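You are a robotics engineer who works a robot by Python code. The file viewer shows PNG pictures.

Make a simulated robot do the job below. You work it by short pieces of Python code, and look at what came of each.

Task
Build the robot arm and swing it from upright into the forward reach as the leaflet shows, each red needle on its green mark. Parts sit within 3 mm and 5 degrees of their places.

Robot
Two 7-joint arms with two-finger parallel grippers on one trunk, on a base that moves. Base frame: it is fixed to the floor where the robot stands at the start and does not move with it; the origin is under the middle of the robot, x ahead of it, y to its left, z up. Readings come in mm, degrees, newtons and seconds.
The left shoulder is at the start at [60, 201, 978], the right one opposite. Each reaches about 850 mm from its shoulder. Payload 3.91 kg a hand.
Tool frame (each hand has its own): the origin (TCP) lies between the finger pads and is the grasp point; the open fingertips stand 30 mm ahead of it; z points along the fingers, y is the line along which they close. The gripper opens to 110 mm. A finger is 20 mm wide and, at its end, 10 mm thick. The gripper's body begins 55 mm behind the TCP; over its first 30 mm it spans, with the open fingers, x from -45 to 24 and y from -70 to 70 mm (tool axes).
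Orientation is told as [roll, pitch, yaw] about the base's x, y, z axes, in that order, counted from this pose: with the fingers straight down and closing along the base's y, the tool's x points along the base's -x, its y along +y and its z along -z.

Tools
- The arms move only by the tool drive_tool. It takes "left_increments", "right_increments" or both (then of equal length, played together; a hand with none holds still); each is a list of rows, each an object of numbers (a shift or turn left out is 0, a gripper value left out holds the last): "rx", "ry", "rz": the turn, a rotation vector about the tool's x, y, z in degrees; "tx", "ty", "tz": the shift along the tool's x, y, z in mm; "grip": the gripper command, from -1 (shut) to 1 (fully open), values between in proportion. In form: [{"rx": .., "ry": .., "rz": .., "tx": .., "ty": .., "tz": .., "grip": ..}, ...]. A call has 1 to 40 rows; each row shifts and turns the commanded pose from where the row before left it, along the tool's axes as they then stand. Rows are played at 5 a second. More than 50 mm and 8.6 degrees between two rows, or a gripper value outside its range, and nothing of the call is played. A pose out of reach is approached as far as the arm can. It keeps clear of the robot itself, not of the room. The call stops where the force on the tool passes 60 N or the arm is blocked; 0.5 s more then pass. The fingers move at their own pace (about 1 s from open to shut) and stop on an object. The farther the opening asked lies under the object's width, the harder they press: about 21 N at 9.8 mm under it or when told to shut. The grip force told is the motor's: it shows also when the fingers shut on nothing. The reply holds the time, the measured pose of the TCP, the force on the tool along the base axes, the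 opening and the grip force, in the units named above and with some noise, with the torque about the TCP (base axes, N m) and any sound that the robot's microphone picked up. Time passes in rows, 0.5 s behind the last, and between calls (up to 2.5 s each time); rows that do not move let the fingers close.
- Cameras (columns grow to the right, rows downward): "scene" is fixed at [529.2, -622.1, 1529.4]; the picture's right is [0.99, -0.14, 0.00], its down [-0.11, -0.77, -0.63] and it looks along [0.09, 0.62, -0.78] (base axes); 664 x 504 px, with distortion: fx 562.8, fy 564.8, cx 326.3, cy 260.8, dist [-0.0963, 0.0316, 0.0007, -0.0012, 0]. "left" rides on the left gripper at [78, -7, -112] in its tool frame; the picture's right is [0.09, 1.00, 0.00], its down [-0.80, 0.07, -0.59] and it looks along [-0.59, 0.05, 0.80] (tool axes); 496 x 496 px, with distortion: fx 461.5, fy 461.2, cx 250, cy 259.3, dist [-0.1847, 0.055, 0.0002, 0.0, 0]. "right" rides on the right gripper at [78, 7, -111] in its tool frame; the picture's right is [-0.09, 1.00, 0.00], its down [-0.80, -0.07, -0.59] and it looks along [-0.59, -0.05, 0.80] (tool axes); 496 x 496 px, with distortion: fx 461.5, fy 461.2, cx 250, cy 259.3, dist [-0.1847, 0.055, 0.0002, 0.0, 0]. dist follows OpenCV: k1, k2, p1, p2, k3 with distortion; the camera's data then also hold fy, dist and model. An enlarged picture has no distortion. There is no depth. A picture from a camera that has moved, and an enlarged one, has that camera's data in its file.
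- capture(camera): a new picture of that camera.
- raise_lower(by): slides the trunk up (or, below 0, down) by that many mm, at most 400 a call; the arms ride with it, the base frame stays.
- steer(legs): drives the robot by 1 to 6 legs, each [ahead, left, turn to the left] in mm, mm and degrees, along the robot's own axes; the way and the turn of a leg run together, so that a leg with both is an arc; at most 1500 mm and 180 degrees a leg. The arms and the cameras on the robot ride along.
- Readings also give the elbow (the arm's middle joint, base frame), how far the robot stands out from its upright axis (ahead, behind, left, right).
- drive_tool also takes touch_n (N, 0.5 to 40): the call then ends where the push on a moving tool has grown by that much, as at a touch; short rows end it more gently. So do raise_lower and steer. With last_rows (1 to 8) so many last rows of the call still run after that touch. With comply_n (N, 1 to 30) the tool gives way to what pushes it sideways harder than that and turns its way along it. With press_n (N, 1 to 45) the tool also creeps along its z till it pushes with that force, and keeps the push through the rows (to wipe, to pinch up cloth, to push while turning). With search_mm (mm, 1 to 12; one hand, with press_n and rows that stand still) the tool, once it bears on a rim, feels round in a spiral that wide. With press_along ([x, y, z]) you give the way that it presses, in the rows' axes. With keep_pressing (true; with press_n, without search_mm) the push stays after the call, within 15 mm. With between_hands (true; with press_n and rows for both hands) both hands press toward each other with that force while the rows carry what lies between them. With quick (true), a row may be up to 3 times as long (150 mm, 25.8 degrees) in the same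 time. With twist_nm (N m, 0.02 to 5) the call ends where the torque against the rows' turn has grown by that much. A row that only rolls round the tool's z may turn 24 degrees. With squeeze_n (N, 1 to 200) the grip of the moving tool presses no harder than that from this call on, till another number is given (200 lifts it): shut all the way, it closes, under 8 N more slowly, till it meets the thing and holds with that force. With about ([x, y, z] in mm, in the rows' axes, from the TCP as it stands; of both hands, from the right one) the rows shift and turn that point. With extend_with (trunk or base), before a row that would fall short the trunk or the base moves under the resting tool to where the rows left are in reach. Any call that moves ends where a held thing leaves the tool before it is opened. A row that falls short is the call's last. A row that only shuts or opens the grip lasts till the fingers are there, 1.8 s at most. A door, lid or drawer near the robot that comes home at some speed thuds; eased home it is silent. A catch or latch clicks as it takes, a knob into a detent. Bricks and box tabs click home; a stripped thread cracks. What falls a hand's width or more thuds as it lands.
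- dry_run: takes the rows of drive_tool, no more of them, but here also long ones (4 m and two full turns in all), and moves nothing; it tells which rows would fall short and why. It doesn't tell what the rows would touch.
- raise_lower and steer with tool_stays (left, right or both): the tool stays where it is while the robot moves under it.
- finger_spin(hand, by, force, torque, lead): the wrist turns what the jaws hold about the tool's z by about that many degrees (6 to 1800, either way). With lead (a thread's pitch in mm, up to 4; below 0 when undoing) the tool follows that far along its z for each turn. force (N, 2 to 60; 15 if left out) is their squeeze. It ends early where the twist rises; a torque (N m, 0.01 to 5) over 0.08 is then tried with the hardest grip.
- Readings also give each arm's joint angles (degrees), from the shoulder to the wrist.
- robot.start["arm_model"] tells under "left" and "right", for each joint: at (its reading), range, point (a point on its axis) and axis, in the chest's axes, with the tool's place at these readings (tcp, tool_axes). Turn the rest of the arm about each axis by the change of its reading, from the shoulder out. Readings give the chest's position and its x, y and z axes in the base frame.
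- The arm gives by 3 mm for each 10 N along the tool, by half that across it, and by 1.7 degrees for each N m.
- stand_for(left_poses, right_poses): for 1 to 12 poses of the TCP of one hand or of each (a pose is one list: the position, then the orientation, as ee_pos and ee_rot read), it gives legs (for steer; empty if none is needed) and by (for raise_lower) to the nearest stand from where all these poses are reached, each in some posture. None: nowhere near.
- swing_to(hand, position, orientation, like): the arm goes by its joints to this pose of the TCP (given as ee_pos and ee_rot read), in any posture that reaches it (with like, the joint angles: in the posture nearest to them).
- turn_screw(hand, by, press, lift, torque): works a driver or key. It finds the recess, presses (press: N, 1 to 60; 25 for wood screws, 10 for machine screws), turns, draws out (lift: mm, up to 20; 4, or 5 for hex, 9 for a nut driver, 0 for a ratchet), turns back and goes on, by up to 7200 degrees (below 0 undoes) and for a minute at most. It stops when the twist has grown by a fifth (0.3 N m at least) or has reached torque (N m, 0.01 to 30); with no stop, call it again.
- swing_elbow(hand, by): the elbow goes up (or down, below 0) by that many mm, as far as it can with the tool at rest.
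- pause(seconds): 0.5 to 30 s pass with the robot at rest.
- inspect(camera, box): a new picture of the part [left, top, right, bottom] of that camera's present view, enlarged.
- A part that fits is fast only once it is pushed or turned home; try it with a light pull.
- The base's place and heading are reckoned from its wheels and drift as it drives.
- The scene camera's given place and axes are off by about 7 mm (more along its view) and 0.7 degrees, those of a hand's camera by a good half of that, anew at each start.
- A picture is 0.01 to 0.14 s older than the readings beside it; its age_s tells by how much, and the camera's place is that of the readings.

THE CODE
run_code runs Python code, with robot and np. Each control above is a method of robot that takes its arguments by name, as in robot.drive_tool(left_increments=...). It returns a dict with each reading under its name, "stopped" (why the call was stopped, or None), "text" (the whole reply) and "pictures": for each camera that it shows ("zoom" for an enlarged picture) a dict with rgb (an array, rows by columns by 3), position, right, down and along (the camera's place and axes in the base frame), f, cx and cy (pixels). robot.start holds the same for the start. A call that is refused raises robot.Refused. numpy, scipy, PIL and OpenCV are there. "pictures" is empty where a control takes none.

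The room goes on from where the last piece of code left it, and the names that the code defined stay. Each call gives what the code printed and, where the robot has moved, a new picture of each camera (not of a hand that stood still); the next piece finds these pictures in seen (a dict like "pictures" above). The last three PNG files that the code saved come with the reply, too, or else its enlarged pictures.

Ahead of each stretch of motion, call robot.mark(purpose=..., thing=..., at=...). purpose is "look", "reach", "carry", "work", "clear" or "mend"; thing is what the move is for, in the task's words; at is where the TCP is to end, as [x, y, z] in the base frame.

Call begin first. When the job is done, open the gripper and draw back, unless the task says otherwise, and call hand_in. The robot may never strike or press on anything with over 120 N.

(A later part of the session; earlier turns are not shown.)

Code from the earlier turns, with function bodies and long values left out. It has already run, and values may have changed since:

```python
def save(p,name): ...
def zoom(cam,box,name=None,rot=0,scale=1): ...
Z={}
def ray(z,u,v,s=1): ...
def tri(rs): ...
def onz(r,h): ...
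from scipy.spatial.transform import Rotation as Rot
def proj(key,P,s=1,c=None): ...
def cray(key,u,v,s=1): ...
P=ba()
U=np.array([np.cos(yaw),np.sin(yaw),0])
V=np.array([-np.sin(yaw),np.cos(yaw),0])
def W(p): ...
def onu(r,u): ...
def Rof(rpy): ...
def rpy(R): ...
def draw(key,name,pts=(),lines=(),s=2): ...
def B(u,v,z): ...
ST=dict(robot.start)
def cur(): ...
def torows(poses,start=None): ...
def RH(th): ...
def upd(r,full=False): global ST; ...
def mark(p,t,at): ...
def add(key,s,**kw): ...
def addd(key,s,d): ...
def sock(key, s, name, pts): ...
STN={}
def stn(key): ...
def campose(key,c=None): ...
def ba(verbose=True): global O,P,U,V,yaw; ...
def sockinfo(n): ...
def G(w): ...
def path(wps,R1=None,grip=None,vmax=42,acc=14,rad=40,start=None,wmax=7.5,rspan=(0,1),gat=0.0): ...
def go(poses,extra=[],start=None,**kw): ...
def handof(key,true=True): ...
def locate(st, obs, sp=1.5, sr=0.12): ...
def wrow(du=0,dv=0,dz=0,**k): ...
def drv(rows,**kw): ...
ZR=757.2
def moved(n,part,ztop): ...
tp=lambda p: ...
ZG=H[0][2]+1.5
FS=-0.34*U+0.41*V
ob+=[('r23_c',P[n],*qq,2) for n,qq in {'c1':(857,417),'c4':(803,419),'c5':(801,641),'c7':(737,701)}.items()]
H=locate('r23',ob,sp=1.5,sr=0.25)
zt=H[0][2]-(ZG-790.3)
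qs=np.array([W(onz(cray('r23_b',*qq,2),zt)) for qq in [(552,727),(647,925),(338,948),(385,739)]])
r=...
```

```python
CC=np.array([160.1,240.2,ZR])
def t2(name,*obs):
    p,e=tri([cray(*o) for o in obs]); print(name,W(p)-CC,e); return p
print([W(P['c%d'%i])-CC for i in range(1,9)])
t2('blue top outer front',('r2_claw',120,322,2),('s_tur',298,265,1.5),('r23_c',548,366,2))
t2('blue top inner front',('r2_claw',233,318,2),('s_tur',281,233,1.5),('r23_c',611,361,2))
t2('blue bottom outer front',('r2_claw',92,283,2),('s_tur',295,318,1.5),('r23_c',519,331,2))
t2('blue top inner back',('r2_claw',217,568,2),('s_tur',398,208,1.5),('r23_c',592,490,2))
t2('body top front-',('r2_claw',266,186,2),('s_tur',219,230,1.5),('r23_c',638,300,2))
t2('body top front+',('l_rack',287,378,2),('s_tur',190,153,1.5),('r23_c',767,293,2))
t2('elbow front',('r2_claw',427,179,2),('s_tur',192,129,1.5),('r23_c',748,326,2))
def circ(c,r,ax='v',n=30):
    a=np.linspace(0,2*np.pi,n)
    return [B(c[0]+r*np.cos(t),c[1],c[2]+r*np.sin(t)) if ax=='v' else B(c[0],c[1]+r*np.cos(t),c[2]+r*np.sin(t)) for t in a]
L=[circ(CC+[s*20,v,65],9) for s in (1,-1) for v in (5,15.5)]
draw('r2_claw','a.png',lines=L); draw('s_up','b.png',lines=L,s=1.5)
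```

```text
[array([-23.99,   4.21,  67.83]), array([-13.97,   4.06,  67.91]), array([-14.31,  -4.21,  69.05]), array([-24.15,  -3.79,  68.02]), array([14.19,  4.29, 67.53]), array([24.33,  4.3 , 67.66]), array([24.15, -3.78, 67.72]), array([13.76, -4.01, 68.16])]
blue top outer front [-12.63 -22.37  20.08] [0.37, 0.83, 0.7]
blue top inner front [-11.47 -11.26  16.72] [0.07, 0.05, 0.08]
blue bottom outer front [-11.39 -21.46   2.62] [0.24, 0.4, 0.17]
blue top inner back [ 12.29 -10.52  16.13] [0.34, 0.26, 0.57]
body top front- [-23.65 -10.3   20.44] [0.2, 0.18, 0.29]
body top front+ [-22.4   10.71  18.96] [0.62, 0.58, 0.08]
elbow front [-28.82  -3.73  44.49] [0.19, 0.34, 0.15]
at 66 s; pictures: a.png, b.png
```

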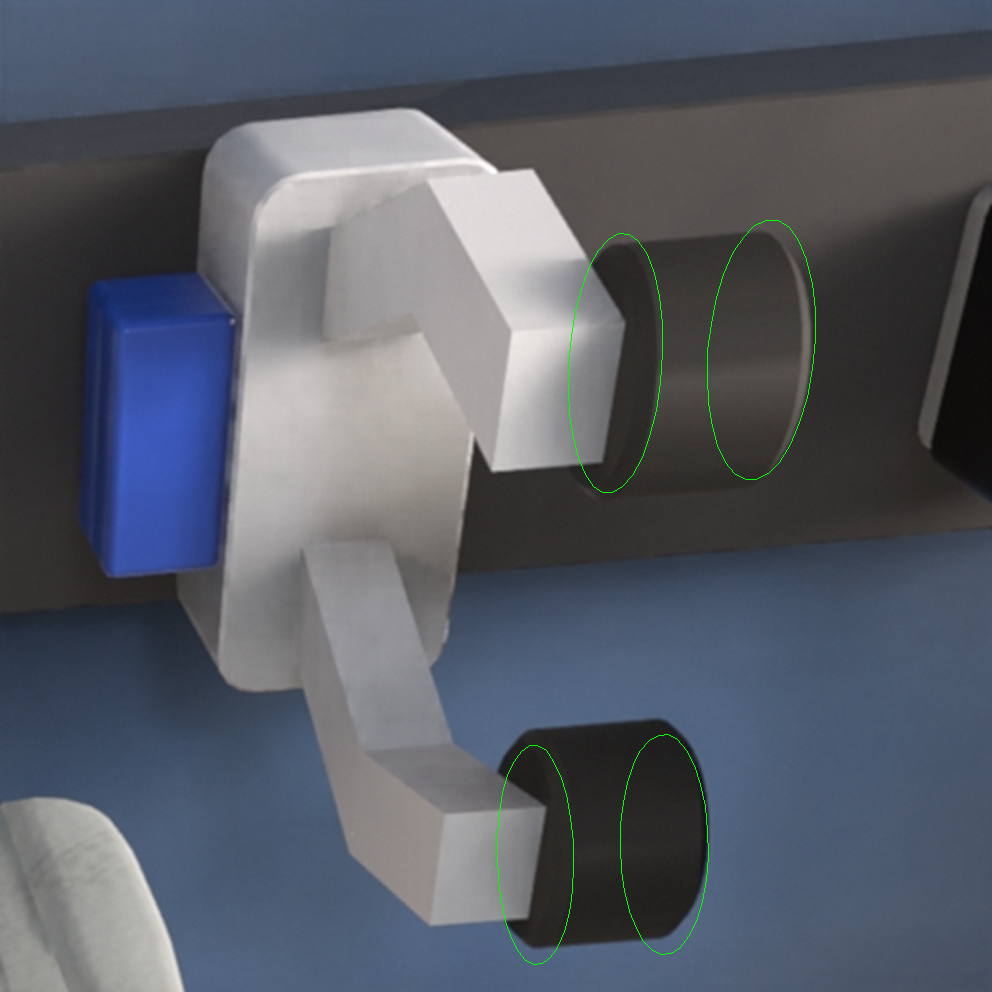

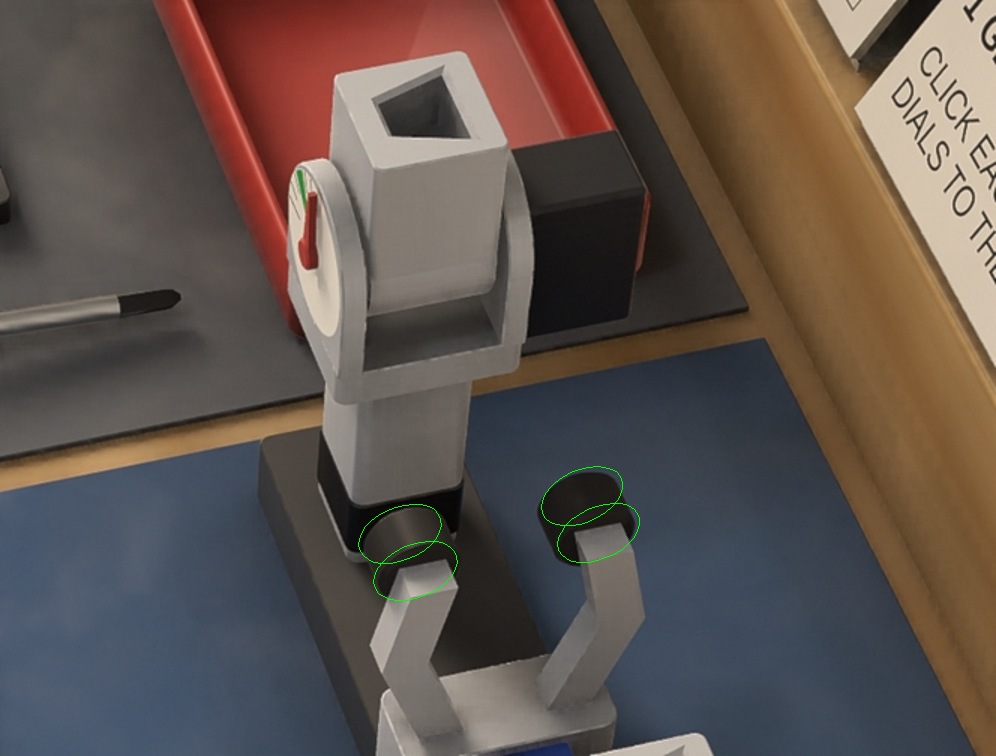

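```python
AL=52; RC=Rof([0,-AL,7.05]); ax=RC[:,2]; print(ax)
TG=B(*(CC+[5,-5.5,12]))-30*ax; print(W(TG))
S=(B(-1,-2,1119),Rof([0.2,-0.3,7.3]))
pp=path([B(-1,-2,1185),B(70,200,1130),TG-ax*75+[0,0,60],TG-ax*60],RC,G(62),rad=[36,80,25],start=S,rspan=(0.2,0.9))
t=robot.dry_run(right_increments=torows(pp+[(TG,RC),(TG+[0,0,60],RC),(B(60,160,1190),RC),(B(-18,-5,1195),RC),(B(-18,-5,1147),RC)],S))['text']; print(t)
print([W(p[0]).round() for p in pp])
if 'every' in t:
    mark('clear','wrist servo',B(0,0,1160))
    r=drv([wrow(dz=-1.3,grip=G(54)),{},{}])
    mark('reach','roller claw',TG)
    r=go(pp,start=S); print('elbow',W(np.array(r['right_elbow'])))
    Z['r25_c']=zoom('right',[110,90,390,370],'a.png',scale=2)
    Z['s25']=zoom('scene',[275,240,385,330],'b.png',scale=1.5)
```

```text
[ 0.78  0.1  -0.62]
[141.46 234.7  787.67]
every row is in reach
[array([  -1.,   -2., 1125.]), array([  -1.,   -2., 1145.]), array([   2.,    7., 1174.]), array([  15.,   44., 1172.]), array([  28.,   81., 1162.]), array([  41.,  118., 1152.]), array([  54.,  154., 1139.]), array([  65.,  184., 1115.]), array([  71.,  204., 1081.]), array([  75.,  213., 1042.]), array([  77.,  219., 1002.]), array([ 79., 225., 962.]), array([ 81., 231., 922.]), array([ 85., 234., 882.]), array([ 90., 235., 850.]), array([ 93., 235., 831.]), array([ 94., 235., 825.])]
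clock: 67.7
right_ee_pos: [580.1, -302.9, 1121.1]
right_ee_rot: [-0.3, -0.1, 7.4]
right_contact_force: [0.0, -0.2, -0.7]
right_mean force: [0.05, 0.57, -0.07]
right_wrist_torque: [0.03, -0.03, 0.02]
right_grip_width: 54.2
right_grasp_force: 0.1
right_joint angles: [8.7, 15.4, -6.2, 71.9, -18.1, 87.4, -22.1]
right_elbow: [274.4, -224.4, 1342.7]
right joints allow a turn about the tool's z of: [200.0, -150.0]
robot x, y, heading: [129.6, 106.6, -0.3]
chest position: [130.1, 103.5, 1037.7]
W [  -1.36   -0.79 1121.1 ] stopped None
clock: 73.3
right_ee_pos: [647.1, -60.6, 823.8]
right_ee_rot: [-1.0, -51.9, 7.9]
right_contact_force: [-0.2, 0.0, -0.1]
right_wrist_torque: [0.02, -0.01, -0.02]
right_grip_width: 61.9
right_grasp_force: 0.1
right_joint angles: [-46.3, 75.2, -58.8, 123.3, -19.8, -52.0, 46.8]
right_elbow: [414.0, 95.4, 1202.0]
right joints allow a turn about the tool's z of: [310.0, -270.0]
robot x, y, heading: [129.6, 106.6, -0.3]
chest position: [131.0, 104.4, 1036.8]
W [ 94.87 231.46 823.8 ] aim [ 94.18 234.7  824.61]
elbow [-117.32  414.89 1202.  ]
at 73 s; pictures: scene, right, a.png, b.png
```

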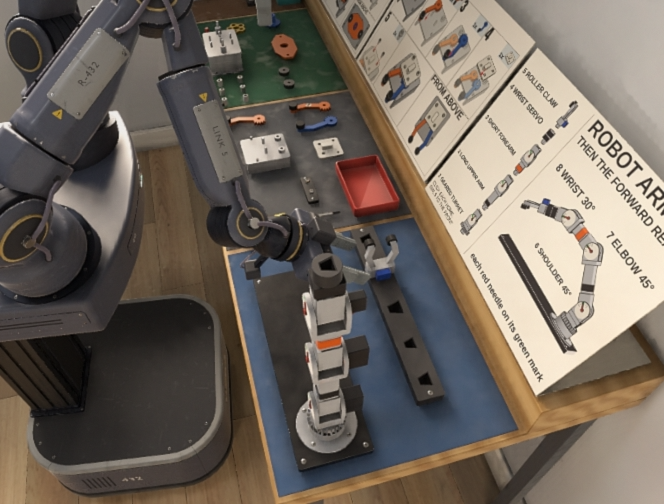

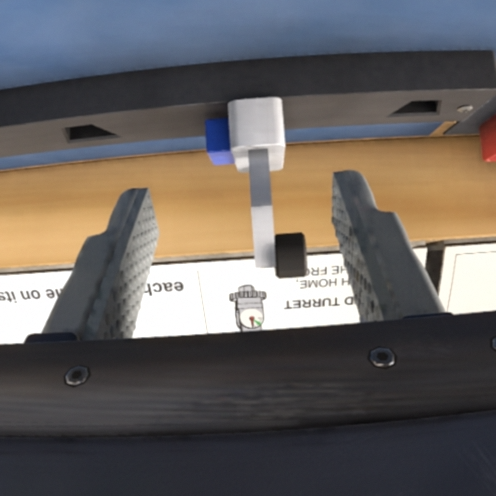

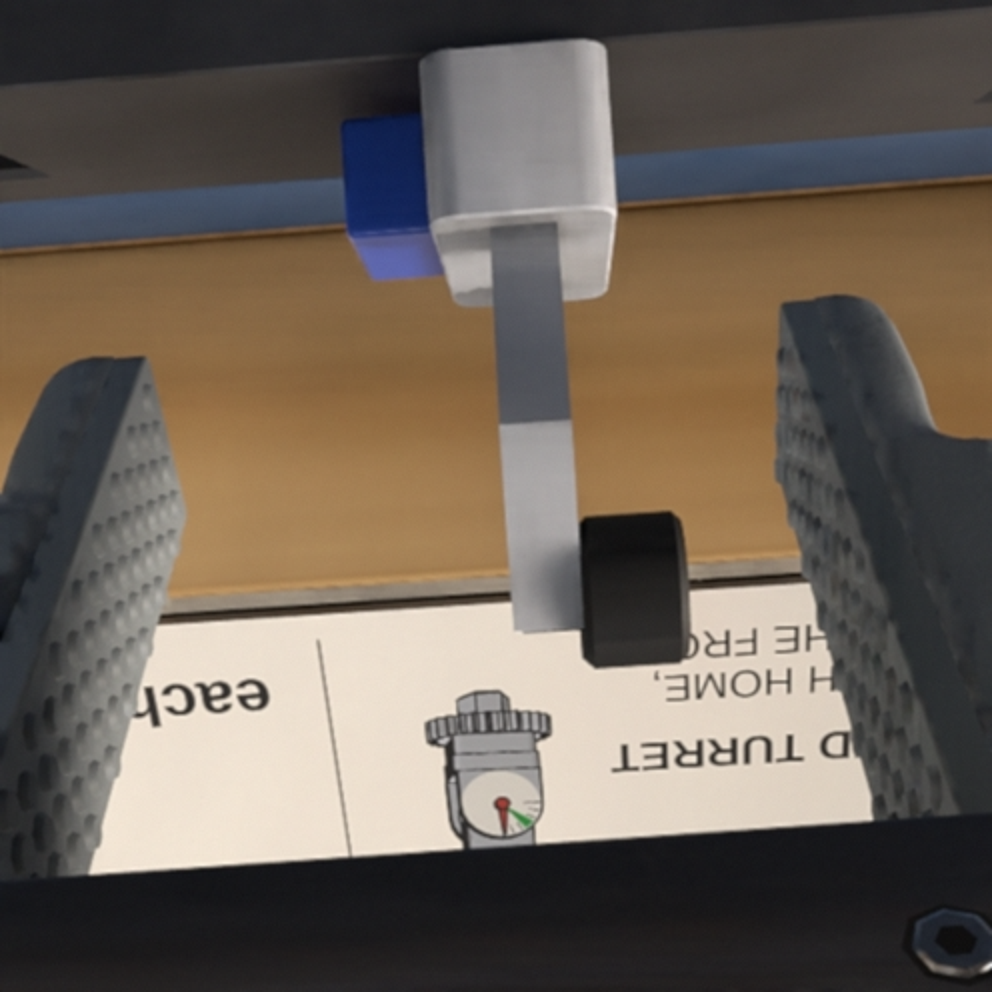

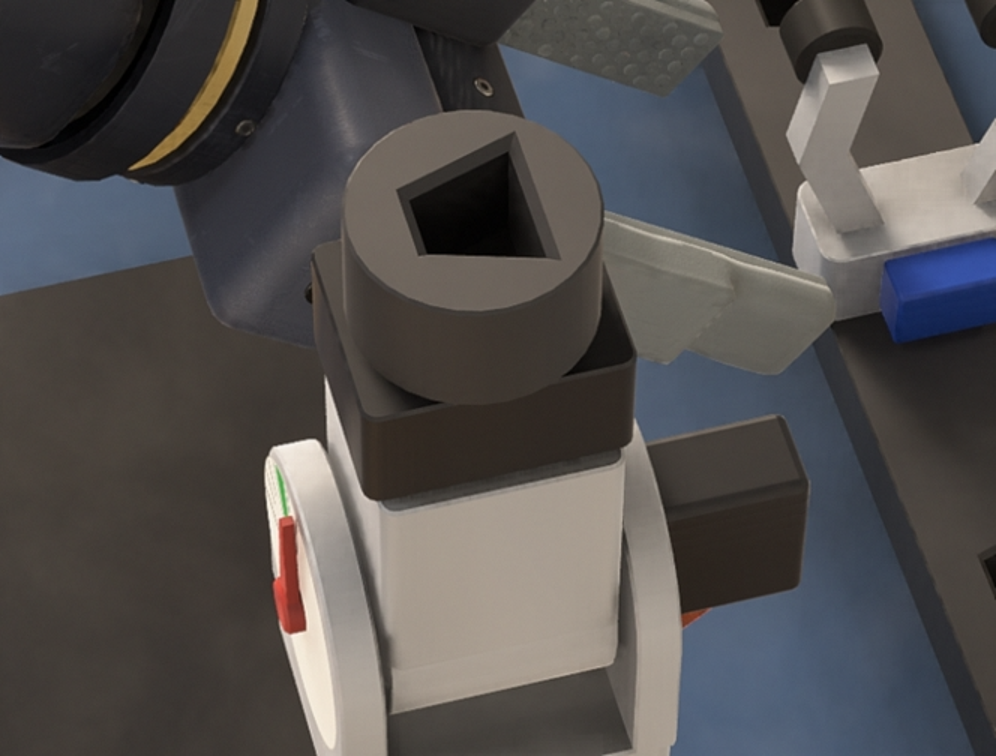

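```python
Z['r25_all']=dict(seen['right'])
P['celb']=B(*(CC+[-28.82,-3.9,44.5])); P['bbo']=B(*(CC+[-11.5,-21.6,2.6])); P['bti']=B(*(CC+[-11.5,-11.2,16.7]))
ob=[('r25_c',P[n],*qq,2) for n,qq in {'c4':(514,631),'c1':(583,628),'celb':(501,424),'bbo':(344,122)}.items()]+[('r25_all',P[n],*qq,1) for n,qq in {'rk+':(465,109),'holen-':(65,128),'holen+':(93,125)}.items()]
H=locate('r25',ob,sp=1.5,sr=0.25); print(W(handof('r25_c',False)[0]))
print('tool y',np.array([H[1][:,1]@U,H[1][:,1]@V,H[1][2,1]])*57.3)
r=go(path([TG-ax*25+[0,0,1.5],TG+[0,0,1.5]],RC,acc=7,rad=12,start=H,rspan=(0,.6)),touch_n=8)
Z['r26_c']=zoom('right',[110,90,390,370],'a.png',scale=2)
Z['s26']=zoom('scene',[325,215,435,300],'b.png',scale=1.5)
```

```text
located [ 89.71 234.43 820.82] [ -0.91 -52.64   7.38] cost 85.8 [ 3.79 -4.64 -4.06 -0.89 -0.57  0.01]
[ 93.68 231.66 823.08]
tool y [ 0.39 57.3  -0.55]
clock: 76.3
right_ee_pos: [690.2, -51.2, 789.5]
right_ee_rot: [0.4, -52.0, 6.9]
right_contact_force: [0.8, -0.2, -0.5]
right_wrist_torque: [0.0, -0.03, 0.0]
right_grip_width: 61.9
right_grasp_force: 0.0
right_joint angles: [-41.3, 80.3, -55.7, 112.2, -18.1, -48.1, 48.2]
right_elbow: [440.1, 91.2, 1169.4]
right joints allow a turn about the tool's z of: [310.0, -270.0]
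robot x, y, heading: [129.6, 106.6, -0.3]
chest position: [131.1, 104.4, 1037.2]
W [138.8 235.5 789.5] aim [141.46 234.7  789.17]
at 76 s; pictures: scene, right, a.png, b.png
```

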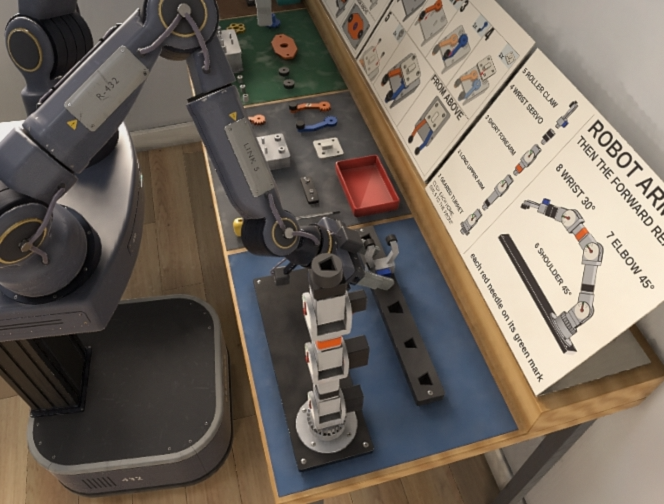

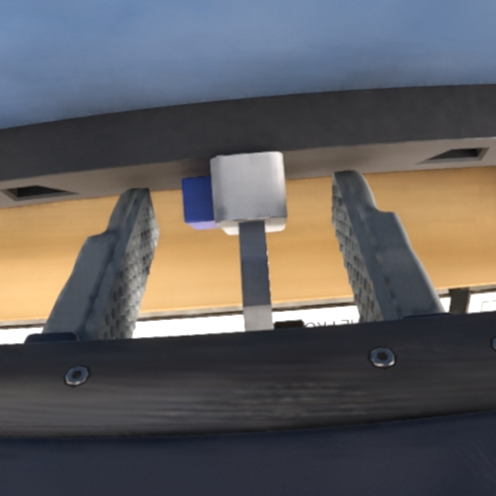

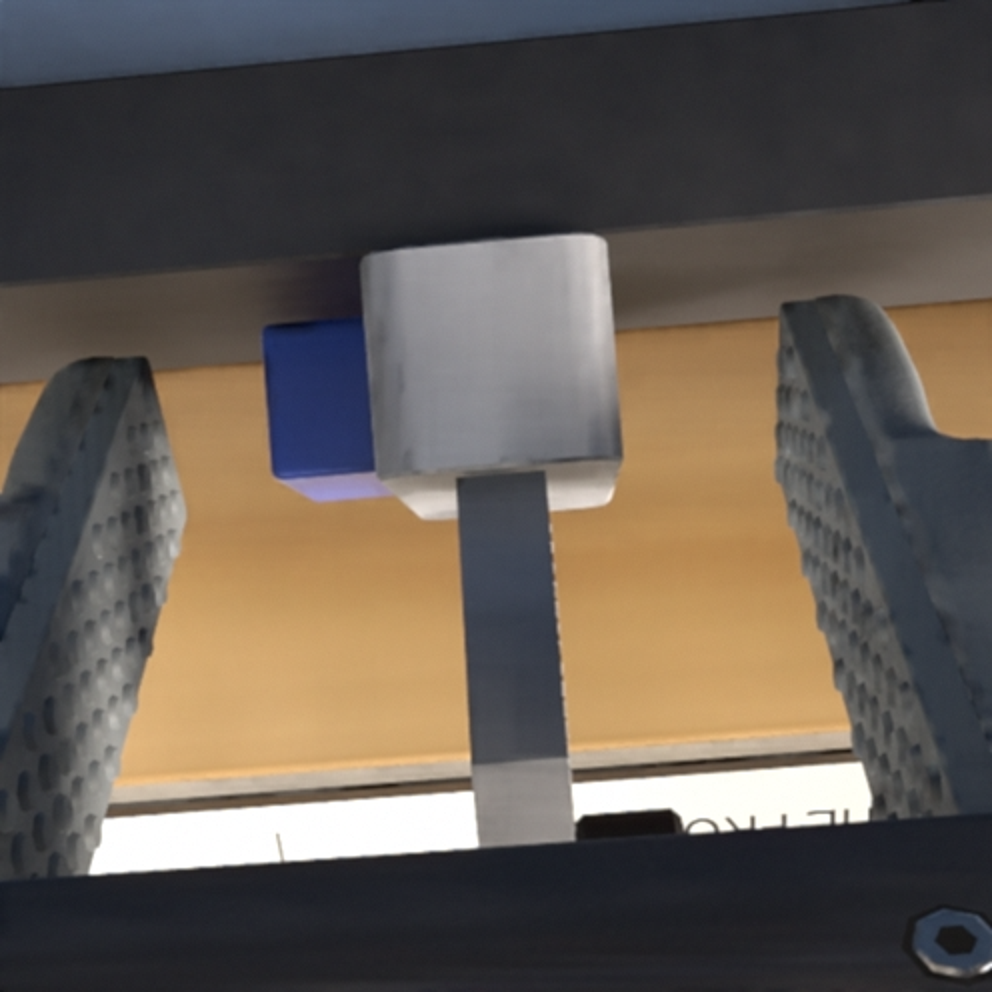

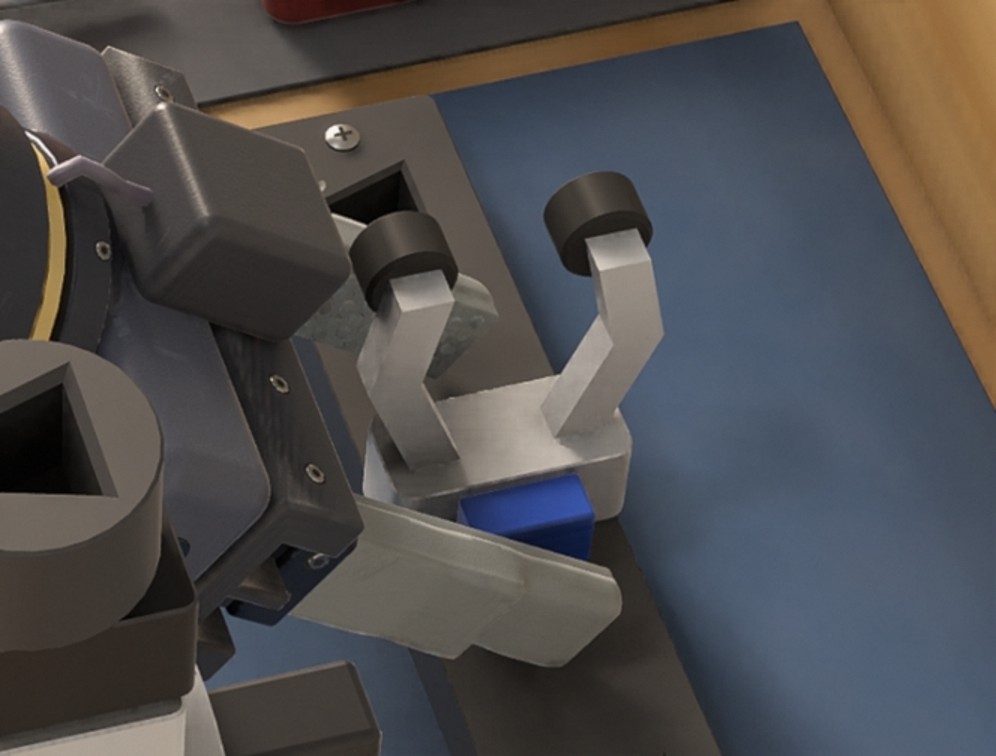

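```python
Z['r26_all']=dict(seen['right'])
P['celb+']=B(*(CC+[-28.82,4.1,44.5])); P['bto']=B(*(CC+[-11.5,-21.6,16.7]))
ob=[('r26_c',P[n],*qq,2) for n,qq in {'celb':(474,763),'celb+':(568,757),'bbo':(266,327),'bto':(276,476)}.items()]
H=locate('r26',ob,sp=2,sr=0.3); print(W(handof('r26_c',False)[0]))
print('tool y',np.array([H[1][:,1]@U,H[1][:,1]@V,H[1][2,1]])*57.3)
for nm,p in [('grip mid',[0,-5.5,10]),('roller',[-19,10,65]),('bottom',[0,0,0])]: print(nm,H[1].T@(B(*(CC+p))-H[0]))
print('rack edge',[W(onz(cray('r26_c',*qq,2),ZR)) for qq in [(0,285),(990,193)]])
tp=lambda p:H[0]+H[1]@np.array(p,float); w=31
print('low tip',W(tp([10,0,30]))-CC)
draw('s26','b.png',lines=[[tp([10,s*w,-30]),tp([10,s*w,30]),tp([-10,s*w,30]),tp([-10,s*w,-30])] for s in (1,-1)],s=1.5)
```

```text
located [136.49 236.74 786.1 ] [  0.65 -51.79   6.79] cost 2.9 [ 1.09 -2.03 -2.28  0.19  0.03  0.  ]
[138.78 235.29 788.43]
tool y [-0.25 57.3   0.4 ]
grip mid [ 0.25 -2.28 30.22]
roller [-31.18  13.69 -18.6 ]
bottom [ 8.12  3.15 36.45]
rack edge [array([134.07, 198.24, 757.2 ]), array([133.59, 283.62, 757.2 ])]
low tip [-6.22 -3.19  2.49]
at 76 s; pictures: b.png
```

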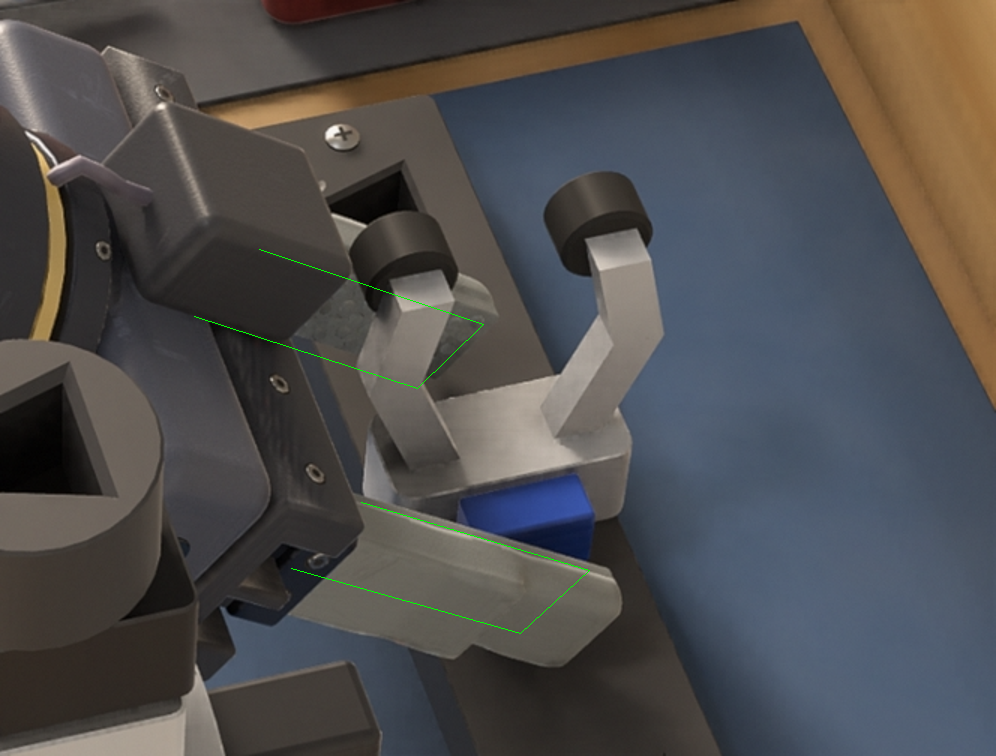

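```python
row=wrow(5,-2.1,0,grip=-1); w_=np.degrees(Rot.from_matrix(H[1].T@RC).as_rotvec())*0.7; row.update(rx=float(w_[0]),ry=0.0,rz=float(w_[2]))
r=drv([{k:v for k,v in row.items() if k!='grip'},dict(grip=-1),{},{},{}])
Z['r27_c']=zoom('right',[110,90,390,370],'a.png',scale=2)
Z['s27']=zoom('scene',[325,215,435,300],'b.png',scale=1.5)
if 28<ST['right_grip_width']<35:
    mark('carry','roller claw',B(-17,-5.5,1148))
    r=drv([wrow(dz=4),wrow(dz=8),wrow(dz=10)],touch_n=12)
    Z['r28_c']=zoom('right',[110,90,390,370],'c.png',scale=2)
```

```text
clock: 78.0
right_ee_pos: [696.6, -51.7, 789.9]
right_ee_rot: [0.1, -51.9, 6.9]
right_contact_force: [0.9, -0.2, 2.0]
right_mean force: [-0.08, -1.11, 1.97]
right_wrist_torque: [-0.01, -0.05, -0.03]
right_grip_width: 32.1
right_grasp_force: 21.0
right_joint angles: [-41.0, 80.0, -55.8, 111.2, -18.5, -46.9, 48.4]
right_elbow: [439.1, 86.8, 1167.6]
right joints allow a turn about the tool's z of: [310.0, -270.0]
robot x, y, heading: [129.6, 106.6, -0.3]
chest position: [130.9, 104.4, 1037.3]
W [145.09 234.22 789.9 ] stopped None
clock: 79.4
right_ee_pos: [695.6, -52.5, 812.3]
right_ee_rot: [0.0, -51.8, 6.9]
right_contact_force: [-0.7, -0.2, -0.4]
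right_wrist_torque: [0.0, 0.01, 0.02]
right_grip_width: 32.1
right_grasp_force: 20.9
right_joint angles: [-42.9, 76.7, -57.3, 112.9, -21.7, -45.4, 49.8]
right_elbow: [429.5, 87.8, 1186.5]
right joints allow a turn about the tool's z of: [310.0, -270.0]
robot x, y, heading: [129.6, 106.6, -0.3]
chest position: [131.0, 104.4, 1036.4]
W [144.   233.54 812.3 ] stopped None
at 79 s; pictures: scene, right, a.png, b.png, c.png
```

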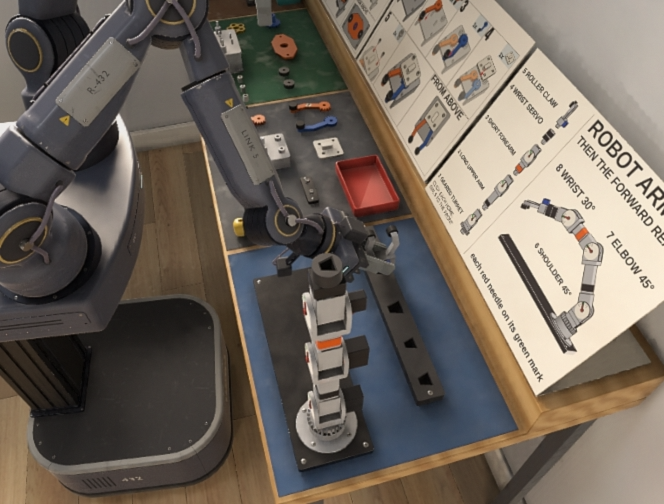

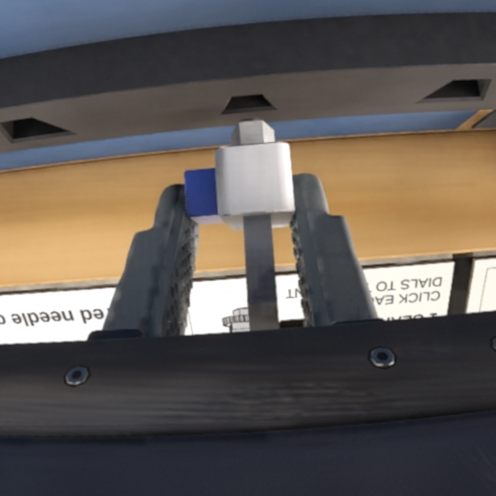

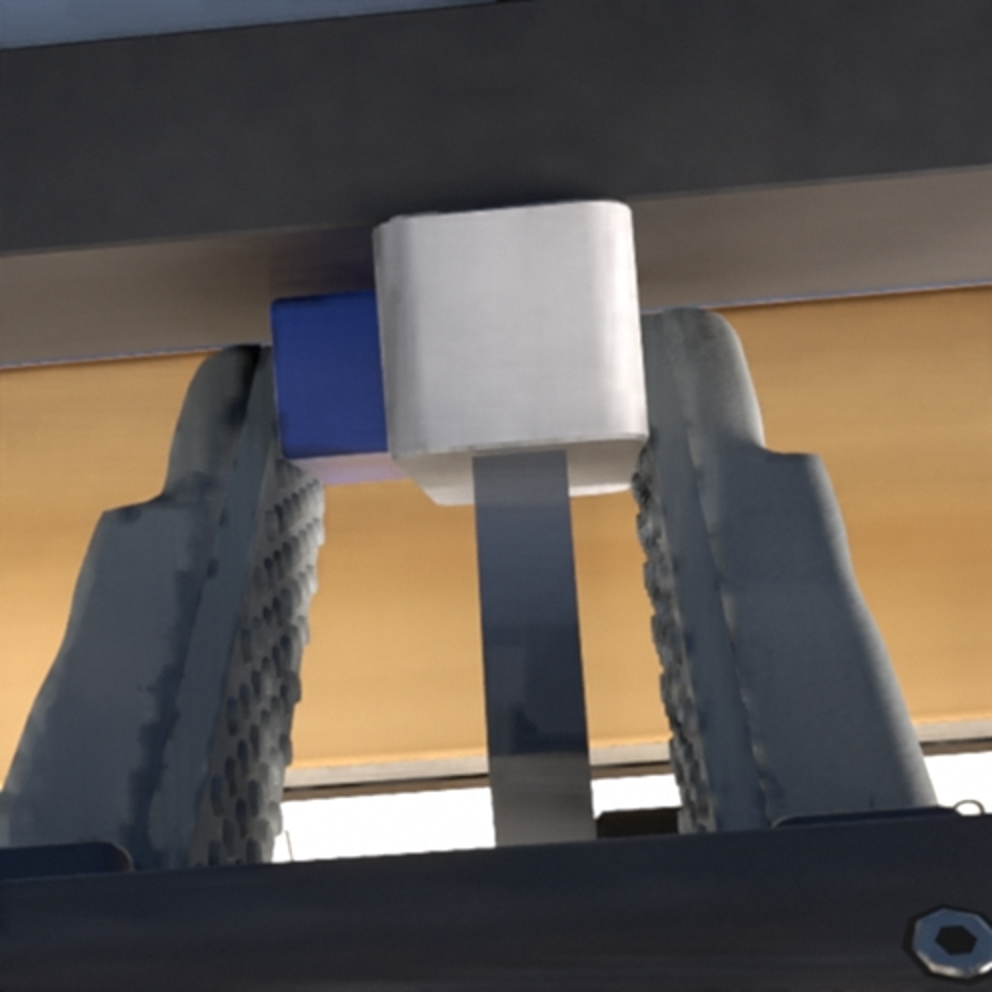

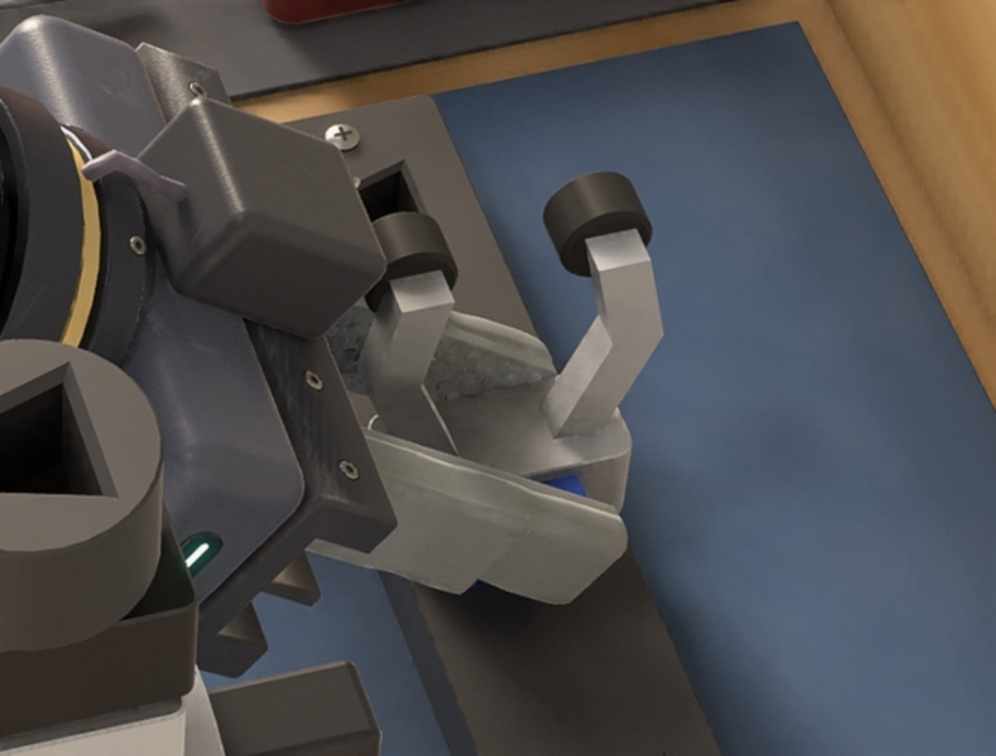

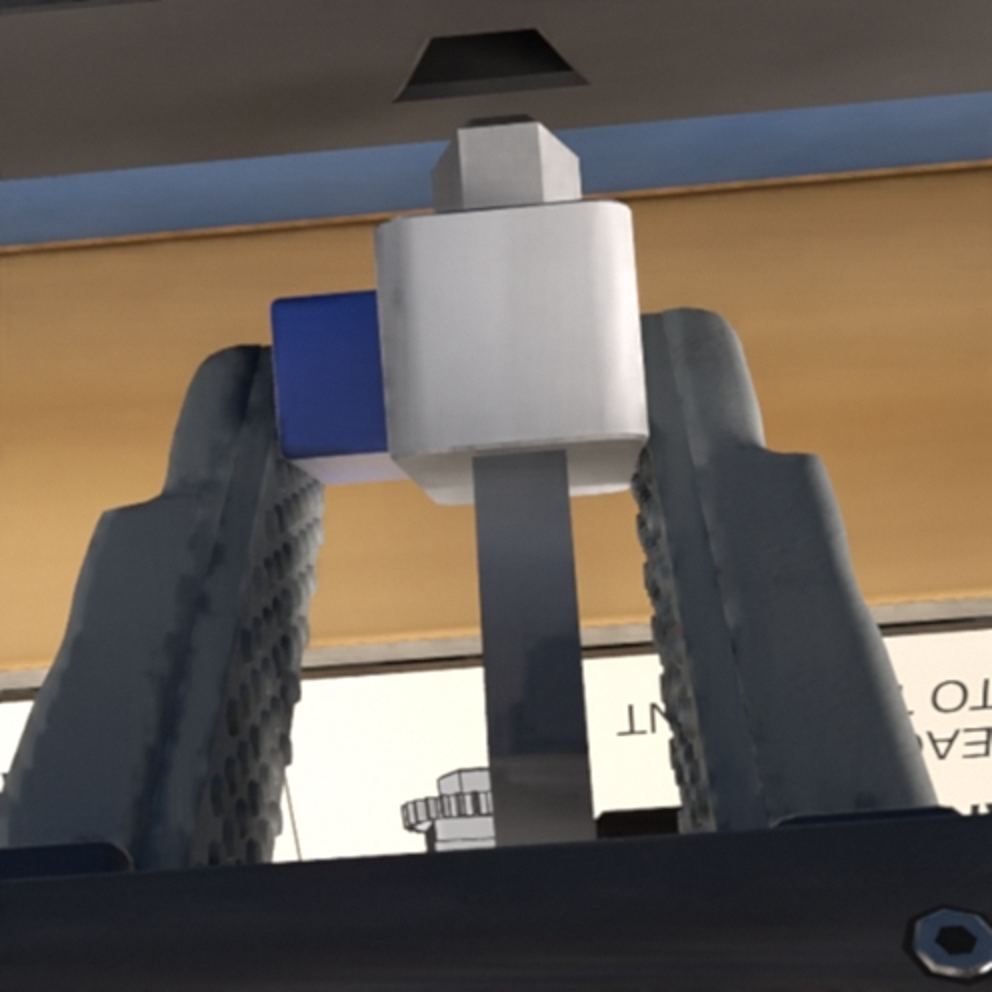

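```python
S=handof('r28_c',False); print(W(S[0]),W(handof('r27_c',False)[0])); S=((S[0]+cur()[0])/2,S[1])
pp=path([B(110,215,1205),B(-16,-6,1200),B(-16,-6,1174)],RC,rad=[130,22],start=S)
print([W(p[0]).round() for p in pp])
t=robot.dry_run(right_increments=torows(pp,S))['text']; print(t)
if 'every' in t:
    r=go(pp,extra=[{}],start=S); print('elbow',W(np.array(r['right_elbow'])))
    Z['r29_c']=zoom('right',[160,40,340,220],'a.png',scale=2)
    Z['s29']=zoom('scene',[275,205,385,295],'b.png',scale=1.5)
    print(W(handof('r29_c',False)[0]))
```

```text
[143.65 233.63 809.54] [144.62 232.43 790.21]
[array([143., 233., 818.]), array([141., 232., 838.]), array([139., 231., 873.]), array([135., 229., 914.]), array([131., 227., 955.]), array([128., 225., 997.]), array([ 124.,  223., 1038.]), array([ 121.,  221., 1080.]), array([ 115.,  215., 1120.]), array([ 104.,  200., 1157.]), array([  88.,  174., 1185.]), array([  68.,  140., 1199.]), array([  47.,  105., 1202.]), array([  26.,   68., 1202.]), array([   6.,   32., 1201.]), array([ -11.,    3., 1198.]), array([ -16.,   -6., 1181.]), array([ -16.,   -6., 1174.])]
every row is in reach
clock: 84.0
right_ee_pos: [566.3, -307.8, 1175.2]
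right_ee_rot: [0.0, -52.1, 7.1]
right_contact_force: [0.1, -0.7, -0.4]
right_wrist_torque: [0.0, 0.02, 0.03]
right_grip_width: 32.1
right_grasp_force: 20.7
right_joint angles: [-29.8, -17.2, -44.9, 101.6, -5.4, 38.6, -34.0]
right_elbow: [102.8, -251.0, 1326.4]
right joints allow a turn about the tool's z of: [230.0, -180.0]
robot x, y, heading: [129.6, 106.6, -0.3]
chest position: [129.1, 104.0, 1038.0]
W [ -15.66   -3.96 1175.2 ] aim [ -16.   -6. 1174.]
elbow [-468.68  109.3  1326.4 ]
[ -17.59   -3.74 1175.25]
at 84 s; pictures: scene, right, a.png, b.png
```

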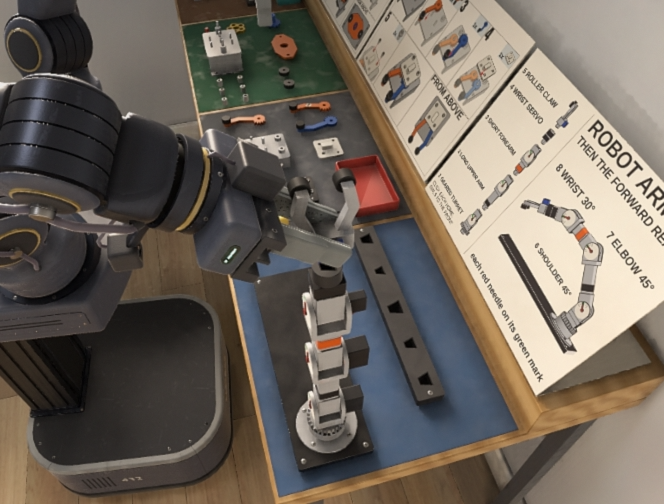

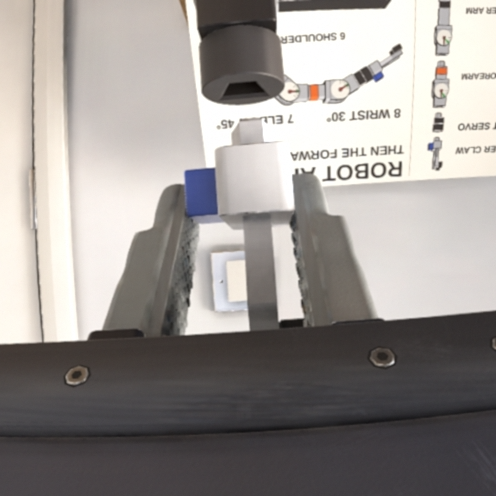

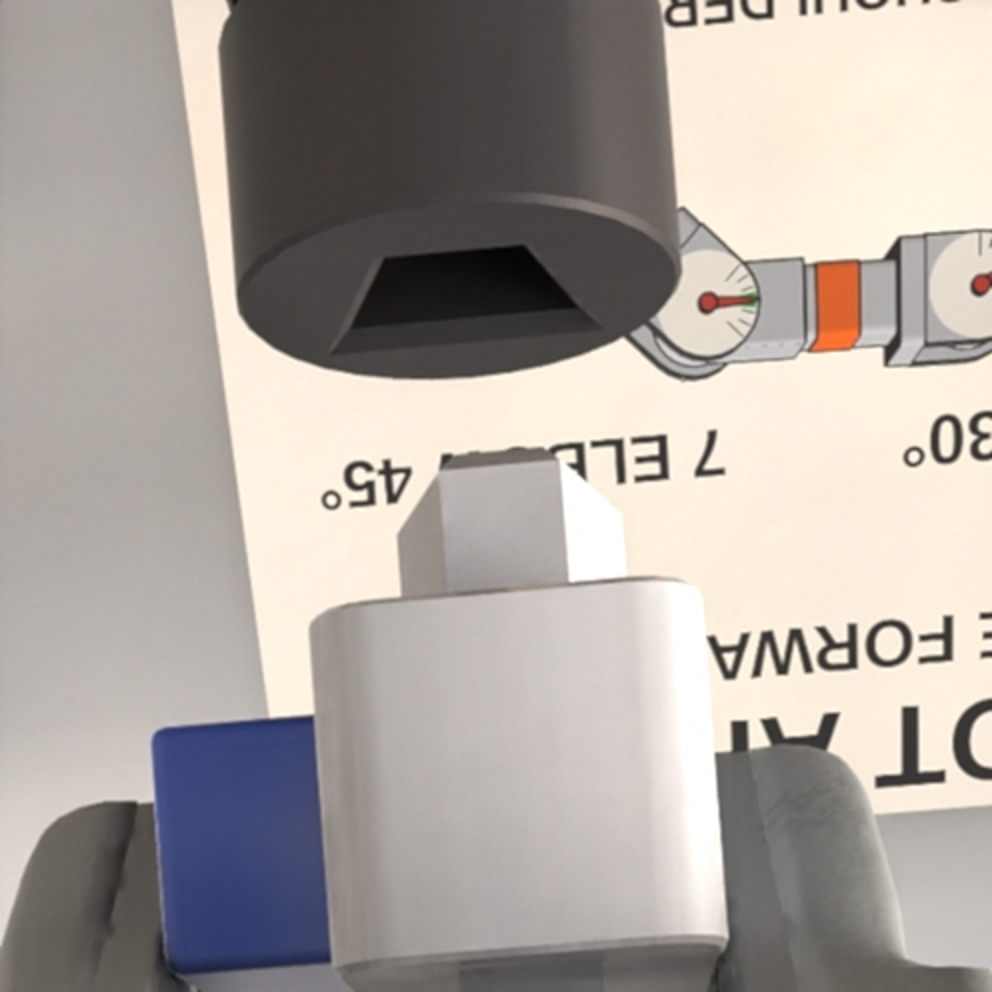

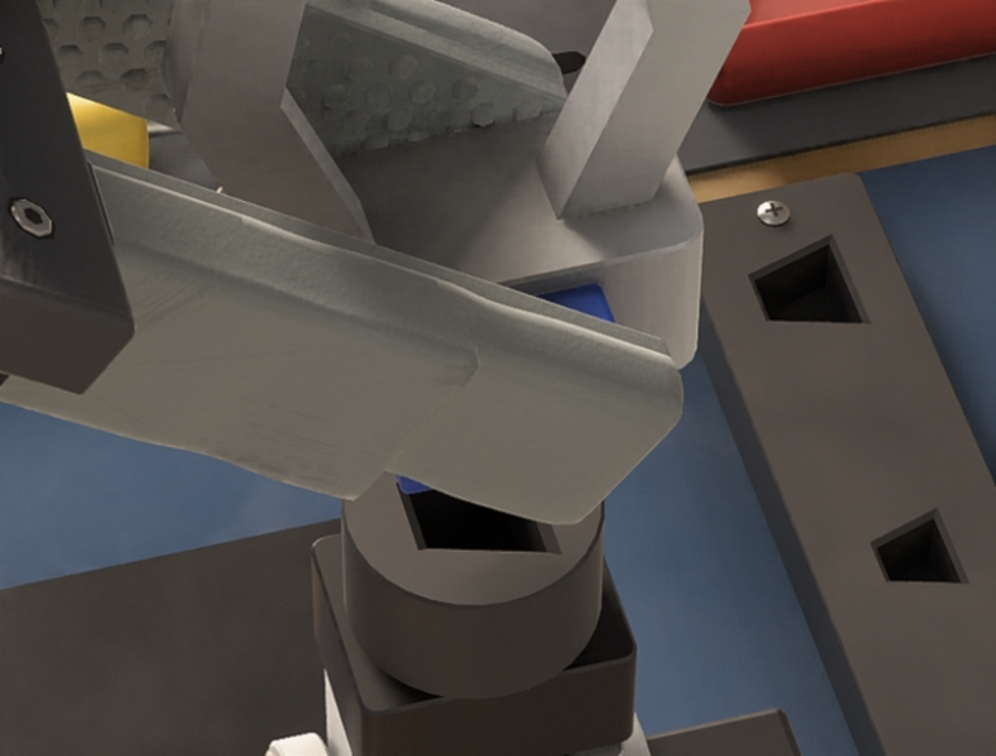

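```python
SS=[onz(cray('s25',*qq,1.5),1116.9) for qq in [(396,190),(515,131),(561,259),(417,254)]]; sc=np.mean([W(a) for a in SS],0); print('socket',sc,[W(a) for a in SS])
H=locate('r29',[('r29_c',a,*qq,2) for a,qq in zip(SS,[(528,244),(606,328),(329,353),(382,257)])],sp=1.5,sr=0.2)
p,e=tri([cray('r29_c',155,731,2),cray('s29',402,493,1.5)]); print('bbo',W(p),e,'-> bottom centre',W(p)-[-11.5,-21.6,2.6]); zb=p[2]-2.6
for a,b,h in [((560,217),(557,438),20),((653,198),(609,428),20),((598,284),(577,474),16.7)]:
    print(W(onz(cray('s29',*a,1.5),zb+h))-(W(onz(cray('s26',*b,1.5),ZR+h))-CC))
for u0 in (-1,):
    print('peg front',[W(onu(cray('r29_c',*qq,2),u0-6)) for qq in [(440,470),(560,460)]],'back',[W(onu(cray('r29_c',*qq,2),u0+6)) for qq in [(397,535),(623,513)]])
```

```text
socket [  -0.44   -0.25 1116.9 ] [array([  -7.9,    4.4, 1116.9]), array([   7.04,    9.12, 1116.9 ]), array([   7.03,   -9.63, 1116.9 ]), array([  -7.95,   -4.88, 1116.9 ])]
located [ -18.26   -3.69 1173.7 ] [ -0.16 -52.05   7.24] cost 2.5 [-0.2  -1.54 -0.64  0.01  0.05  0.01]
bbo [ -13.3   -19.96 1146.51] [0.04, 0.04] -> bottom centre [  -1.8     1.64 1143.91]
[  -2.12    1.19 1143.91]
[  -2.63    1.5  1143.91]
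[  -1.97    1.11 1143.91]
peg front [array([  -7.  ,   -2.12, 1130.25]), array([  -7.  ,    5.36, 1130.27])] back [array([   5.  ,   -5.89, 1130.36]), array([   5.  ,    9.34, 1130.19])]
at 84 s; pictures: none, as the robot has not moved
```

```python
mark('work','roller claw',B(-16.6,-5.5,1147))
r=drv([wrow(1.6,-1.8,-3)]+[wrow(dz=-3)]*10,touch_n=7)
if 'snap' in r['text']:
    r=drv([wrow(dz=-1.5),wrow(dz=-1.5),{},wrow(dz=2.5),wrow(dz=2.5),{},{}])
Z['r30_c']=zoom('right',[160,70,340,250],'a.png',scale=2)
Z['s30']=zoom('scene',[275,205,385,295],'b.png',scale=1.5)
```

```text
clock: 86.7
right_ee_pos: [566.4, -309.8, 1150.6]
right_ee_rot: [-0.2, -52.2, 7.3]
right_contact_force: [-0.2, -0.1, 0.7]
right_wrist_torque: [0.01, 0.03, 0.0]
right_grip_width: 32.1
right_grasp_force: 20.7
right_joint angles: [-31.9, -16.8, -49.6, 104.9, -3.1, 34.4, -37.8]
right_elbow: [104.9, -257.6, 1323.2]
right joints allow a turn about the tool's z of: [230.0, -180.0]
robot x, y, heading: [129.7, 106.6, -0.3]
chest position: [129.0, 103.9, 1037.9]
heard: snap
stopped in row 11 (right hand): the force on the tool changed by as much as was asked; the commanded pose now lies on the row's line, as far along as the tool got
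W [ -15.81   -5.95 1150.6 ] stopped stopped in row 11 (right hand): the force on the tool changed by as much as was asked; the commanded pose now lies on the row's line, as far along as the tool got
clock: 88.3
right_ee_pos: [566.8, -309.7, 1150.7]
right_ee_rot: [-0.3, -52.2, 7.4]
right_contact_force: [-1.7, -1.2, -2.4]
right_mean force: [-1.36, -0.48, 0.2]
right_wrist_torque: [-0.07, 0.15, -0.02]
right_grip_width: 32.1
right_grasp_force: 21.3
right_joint angles: [-31.8, -16.7, -49.5, 104.9, -3.0, 34.3, -37.8]
right_elbow: [109.8, -256.3, 1326.5]
right joints allow a turn about the tool's z of: [230.0, -180.0]
robot x, y, heading: [129.6, 106.6, -0.3]
chest position: [129.0, 103.8, 1037.9]
W [ -15.4   -5.9 1150.7] stopped None
at 88 s; pictures: scene, right, a.png, b.png
```

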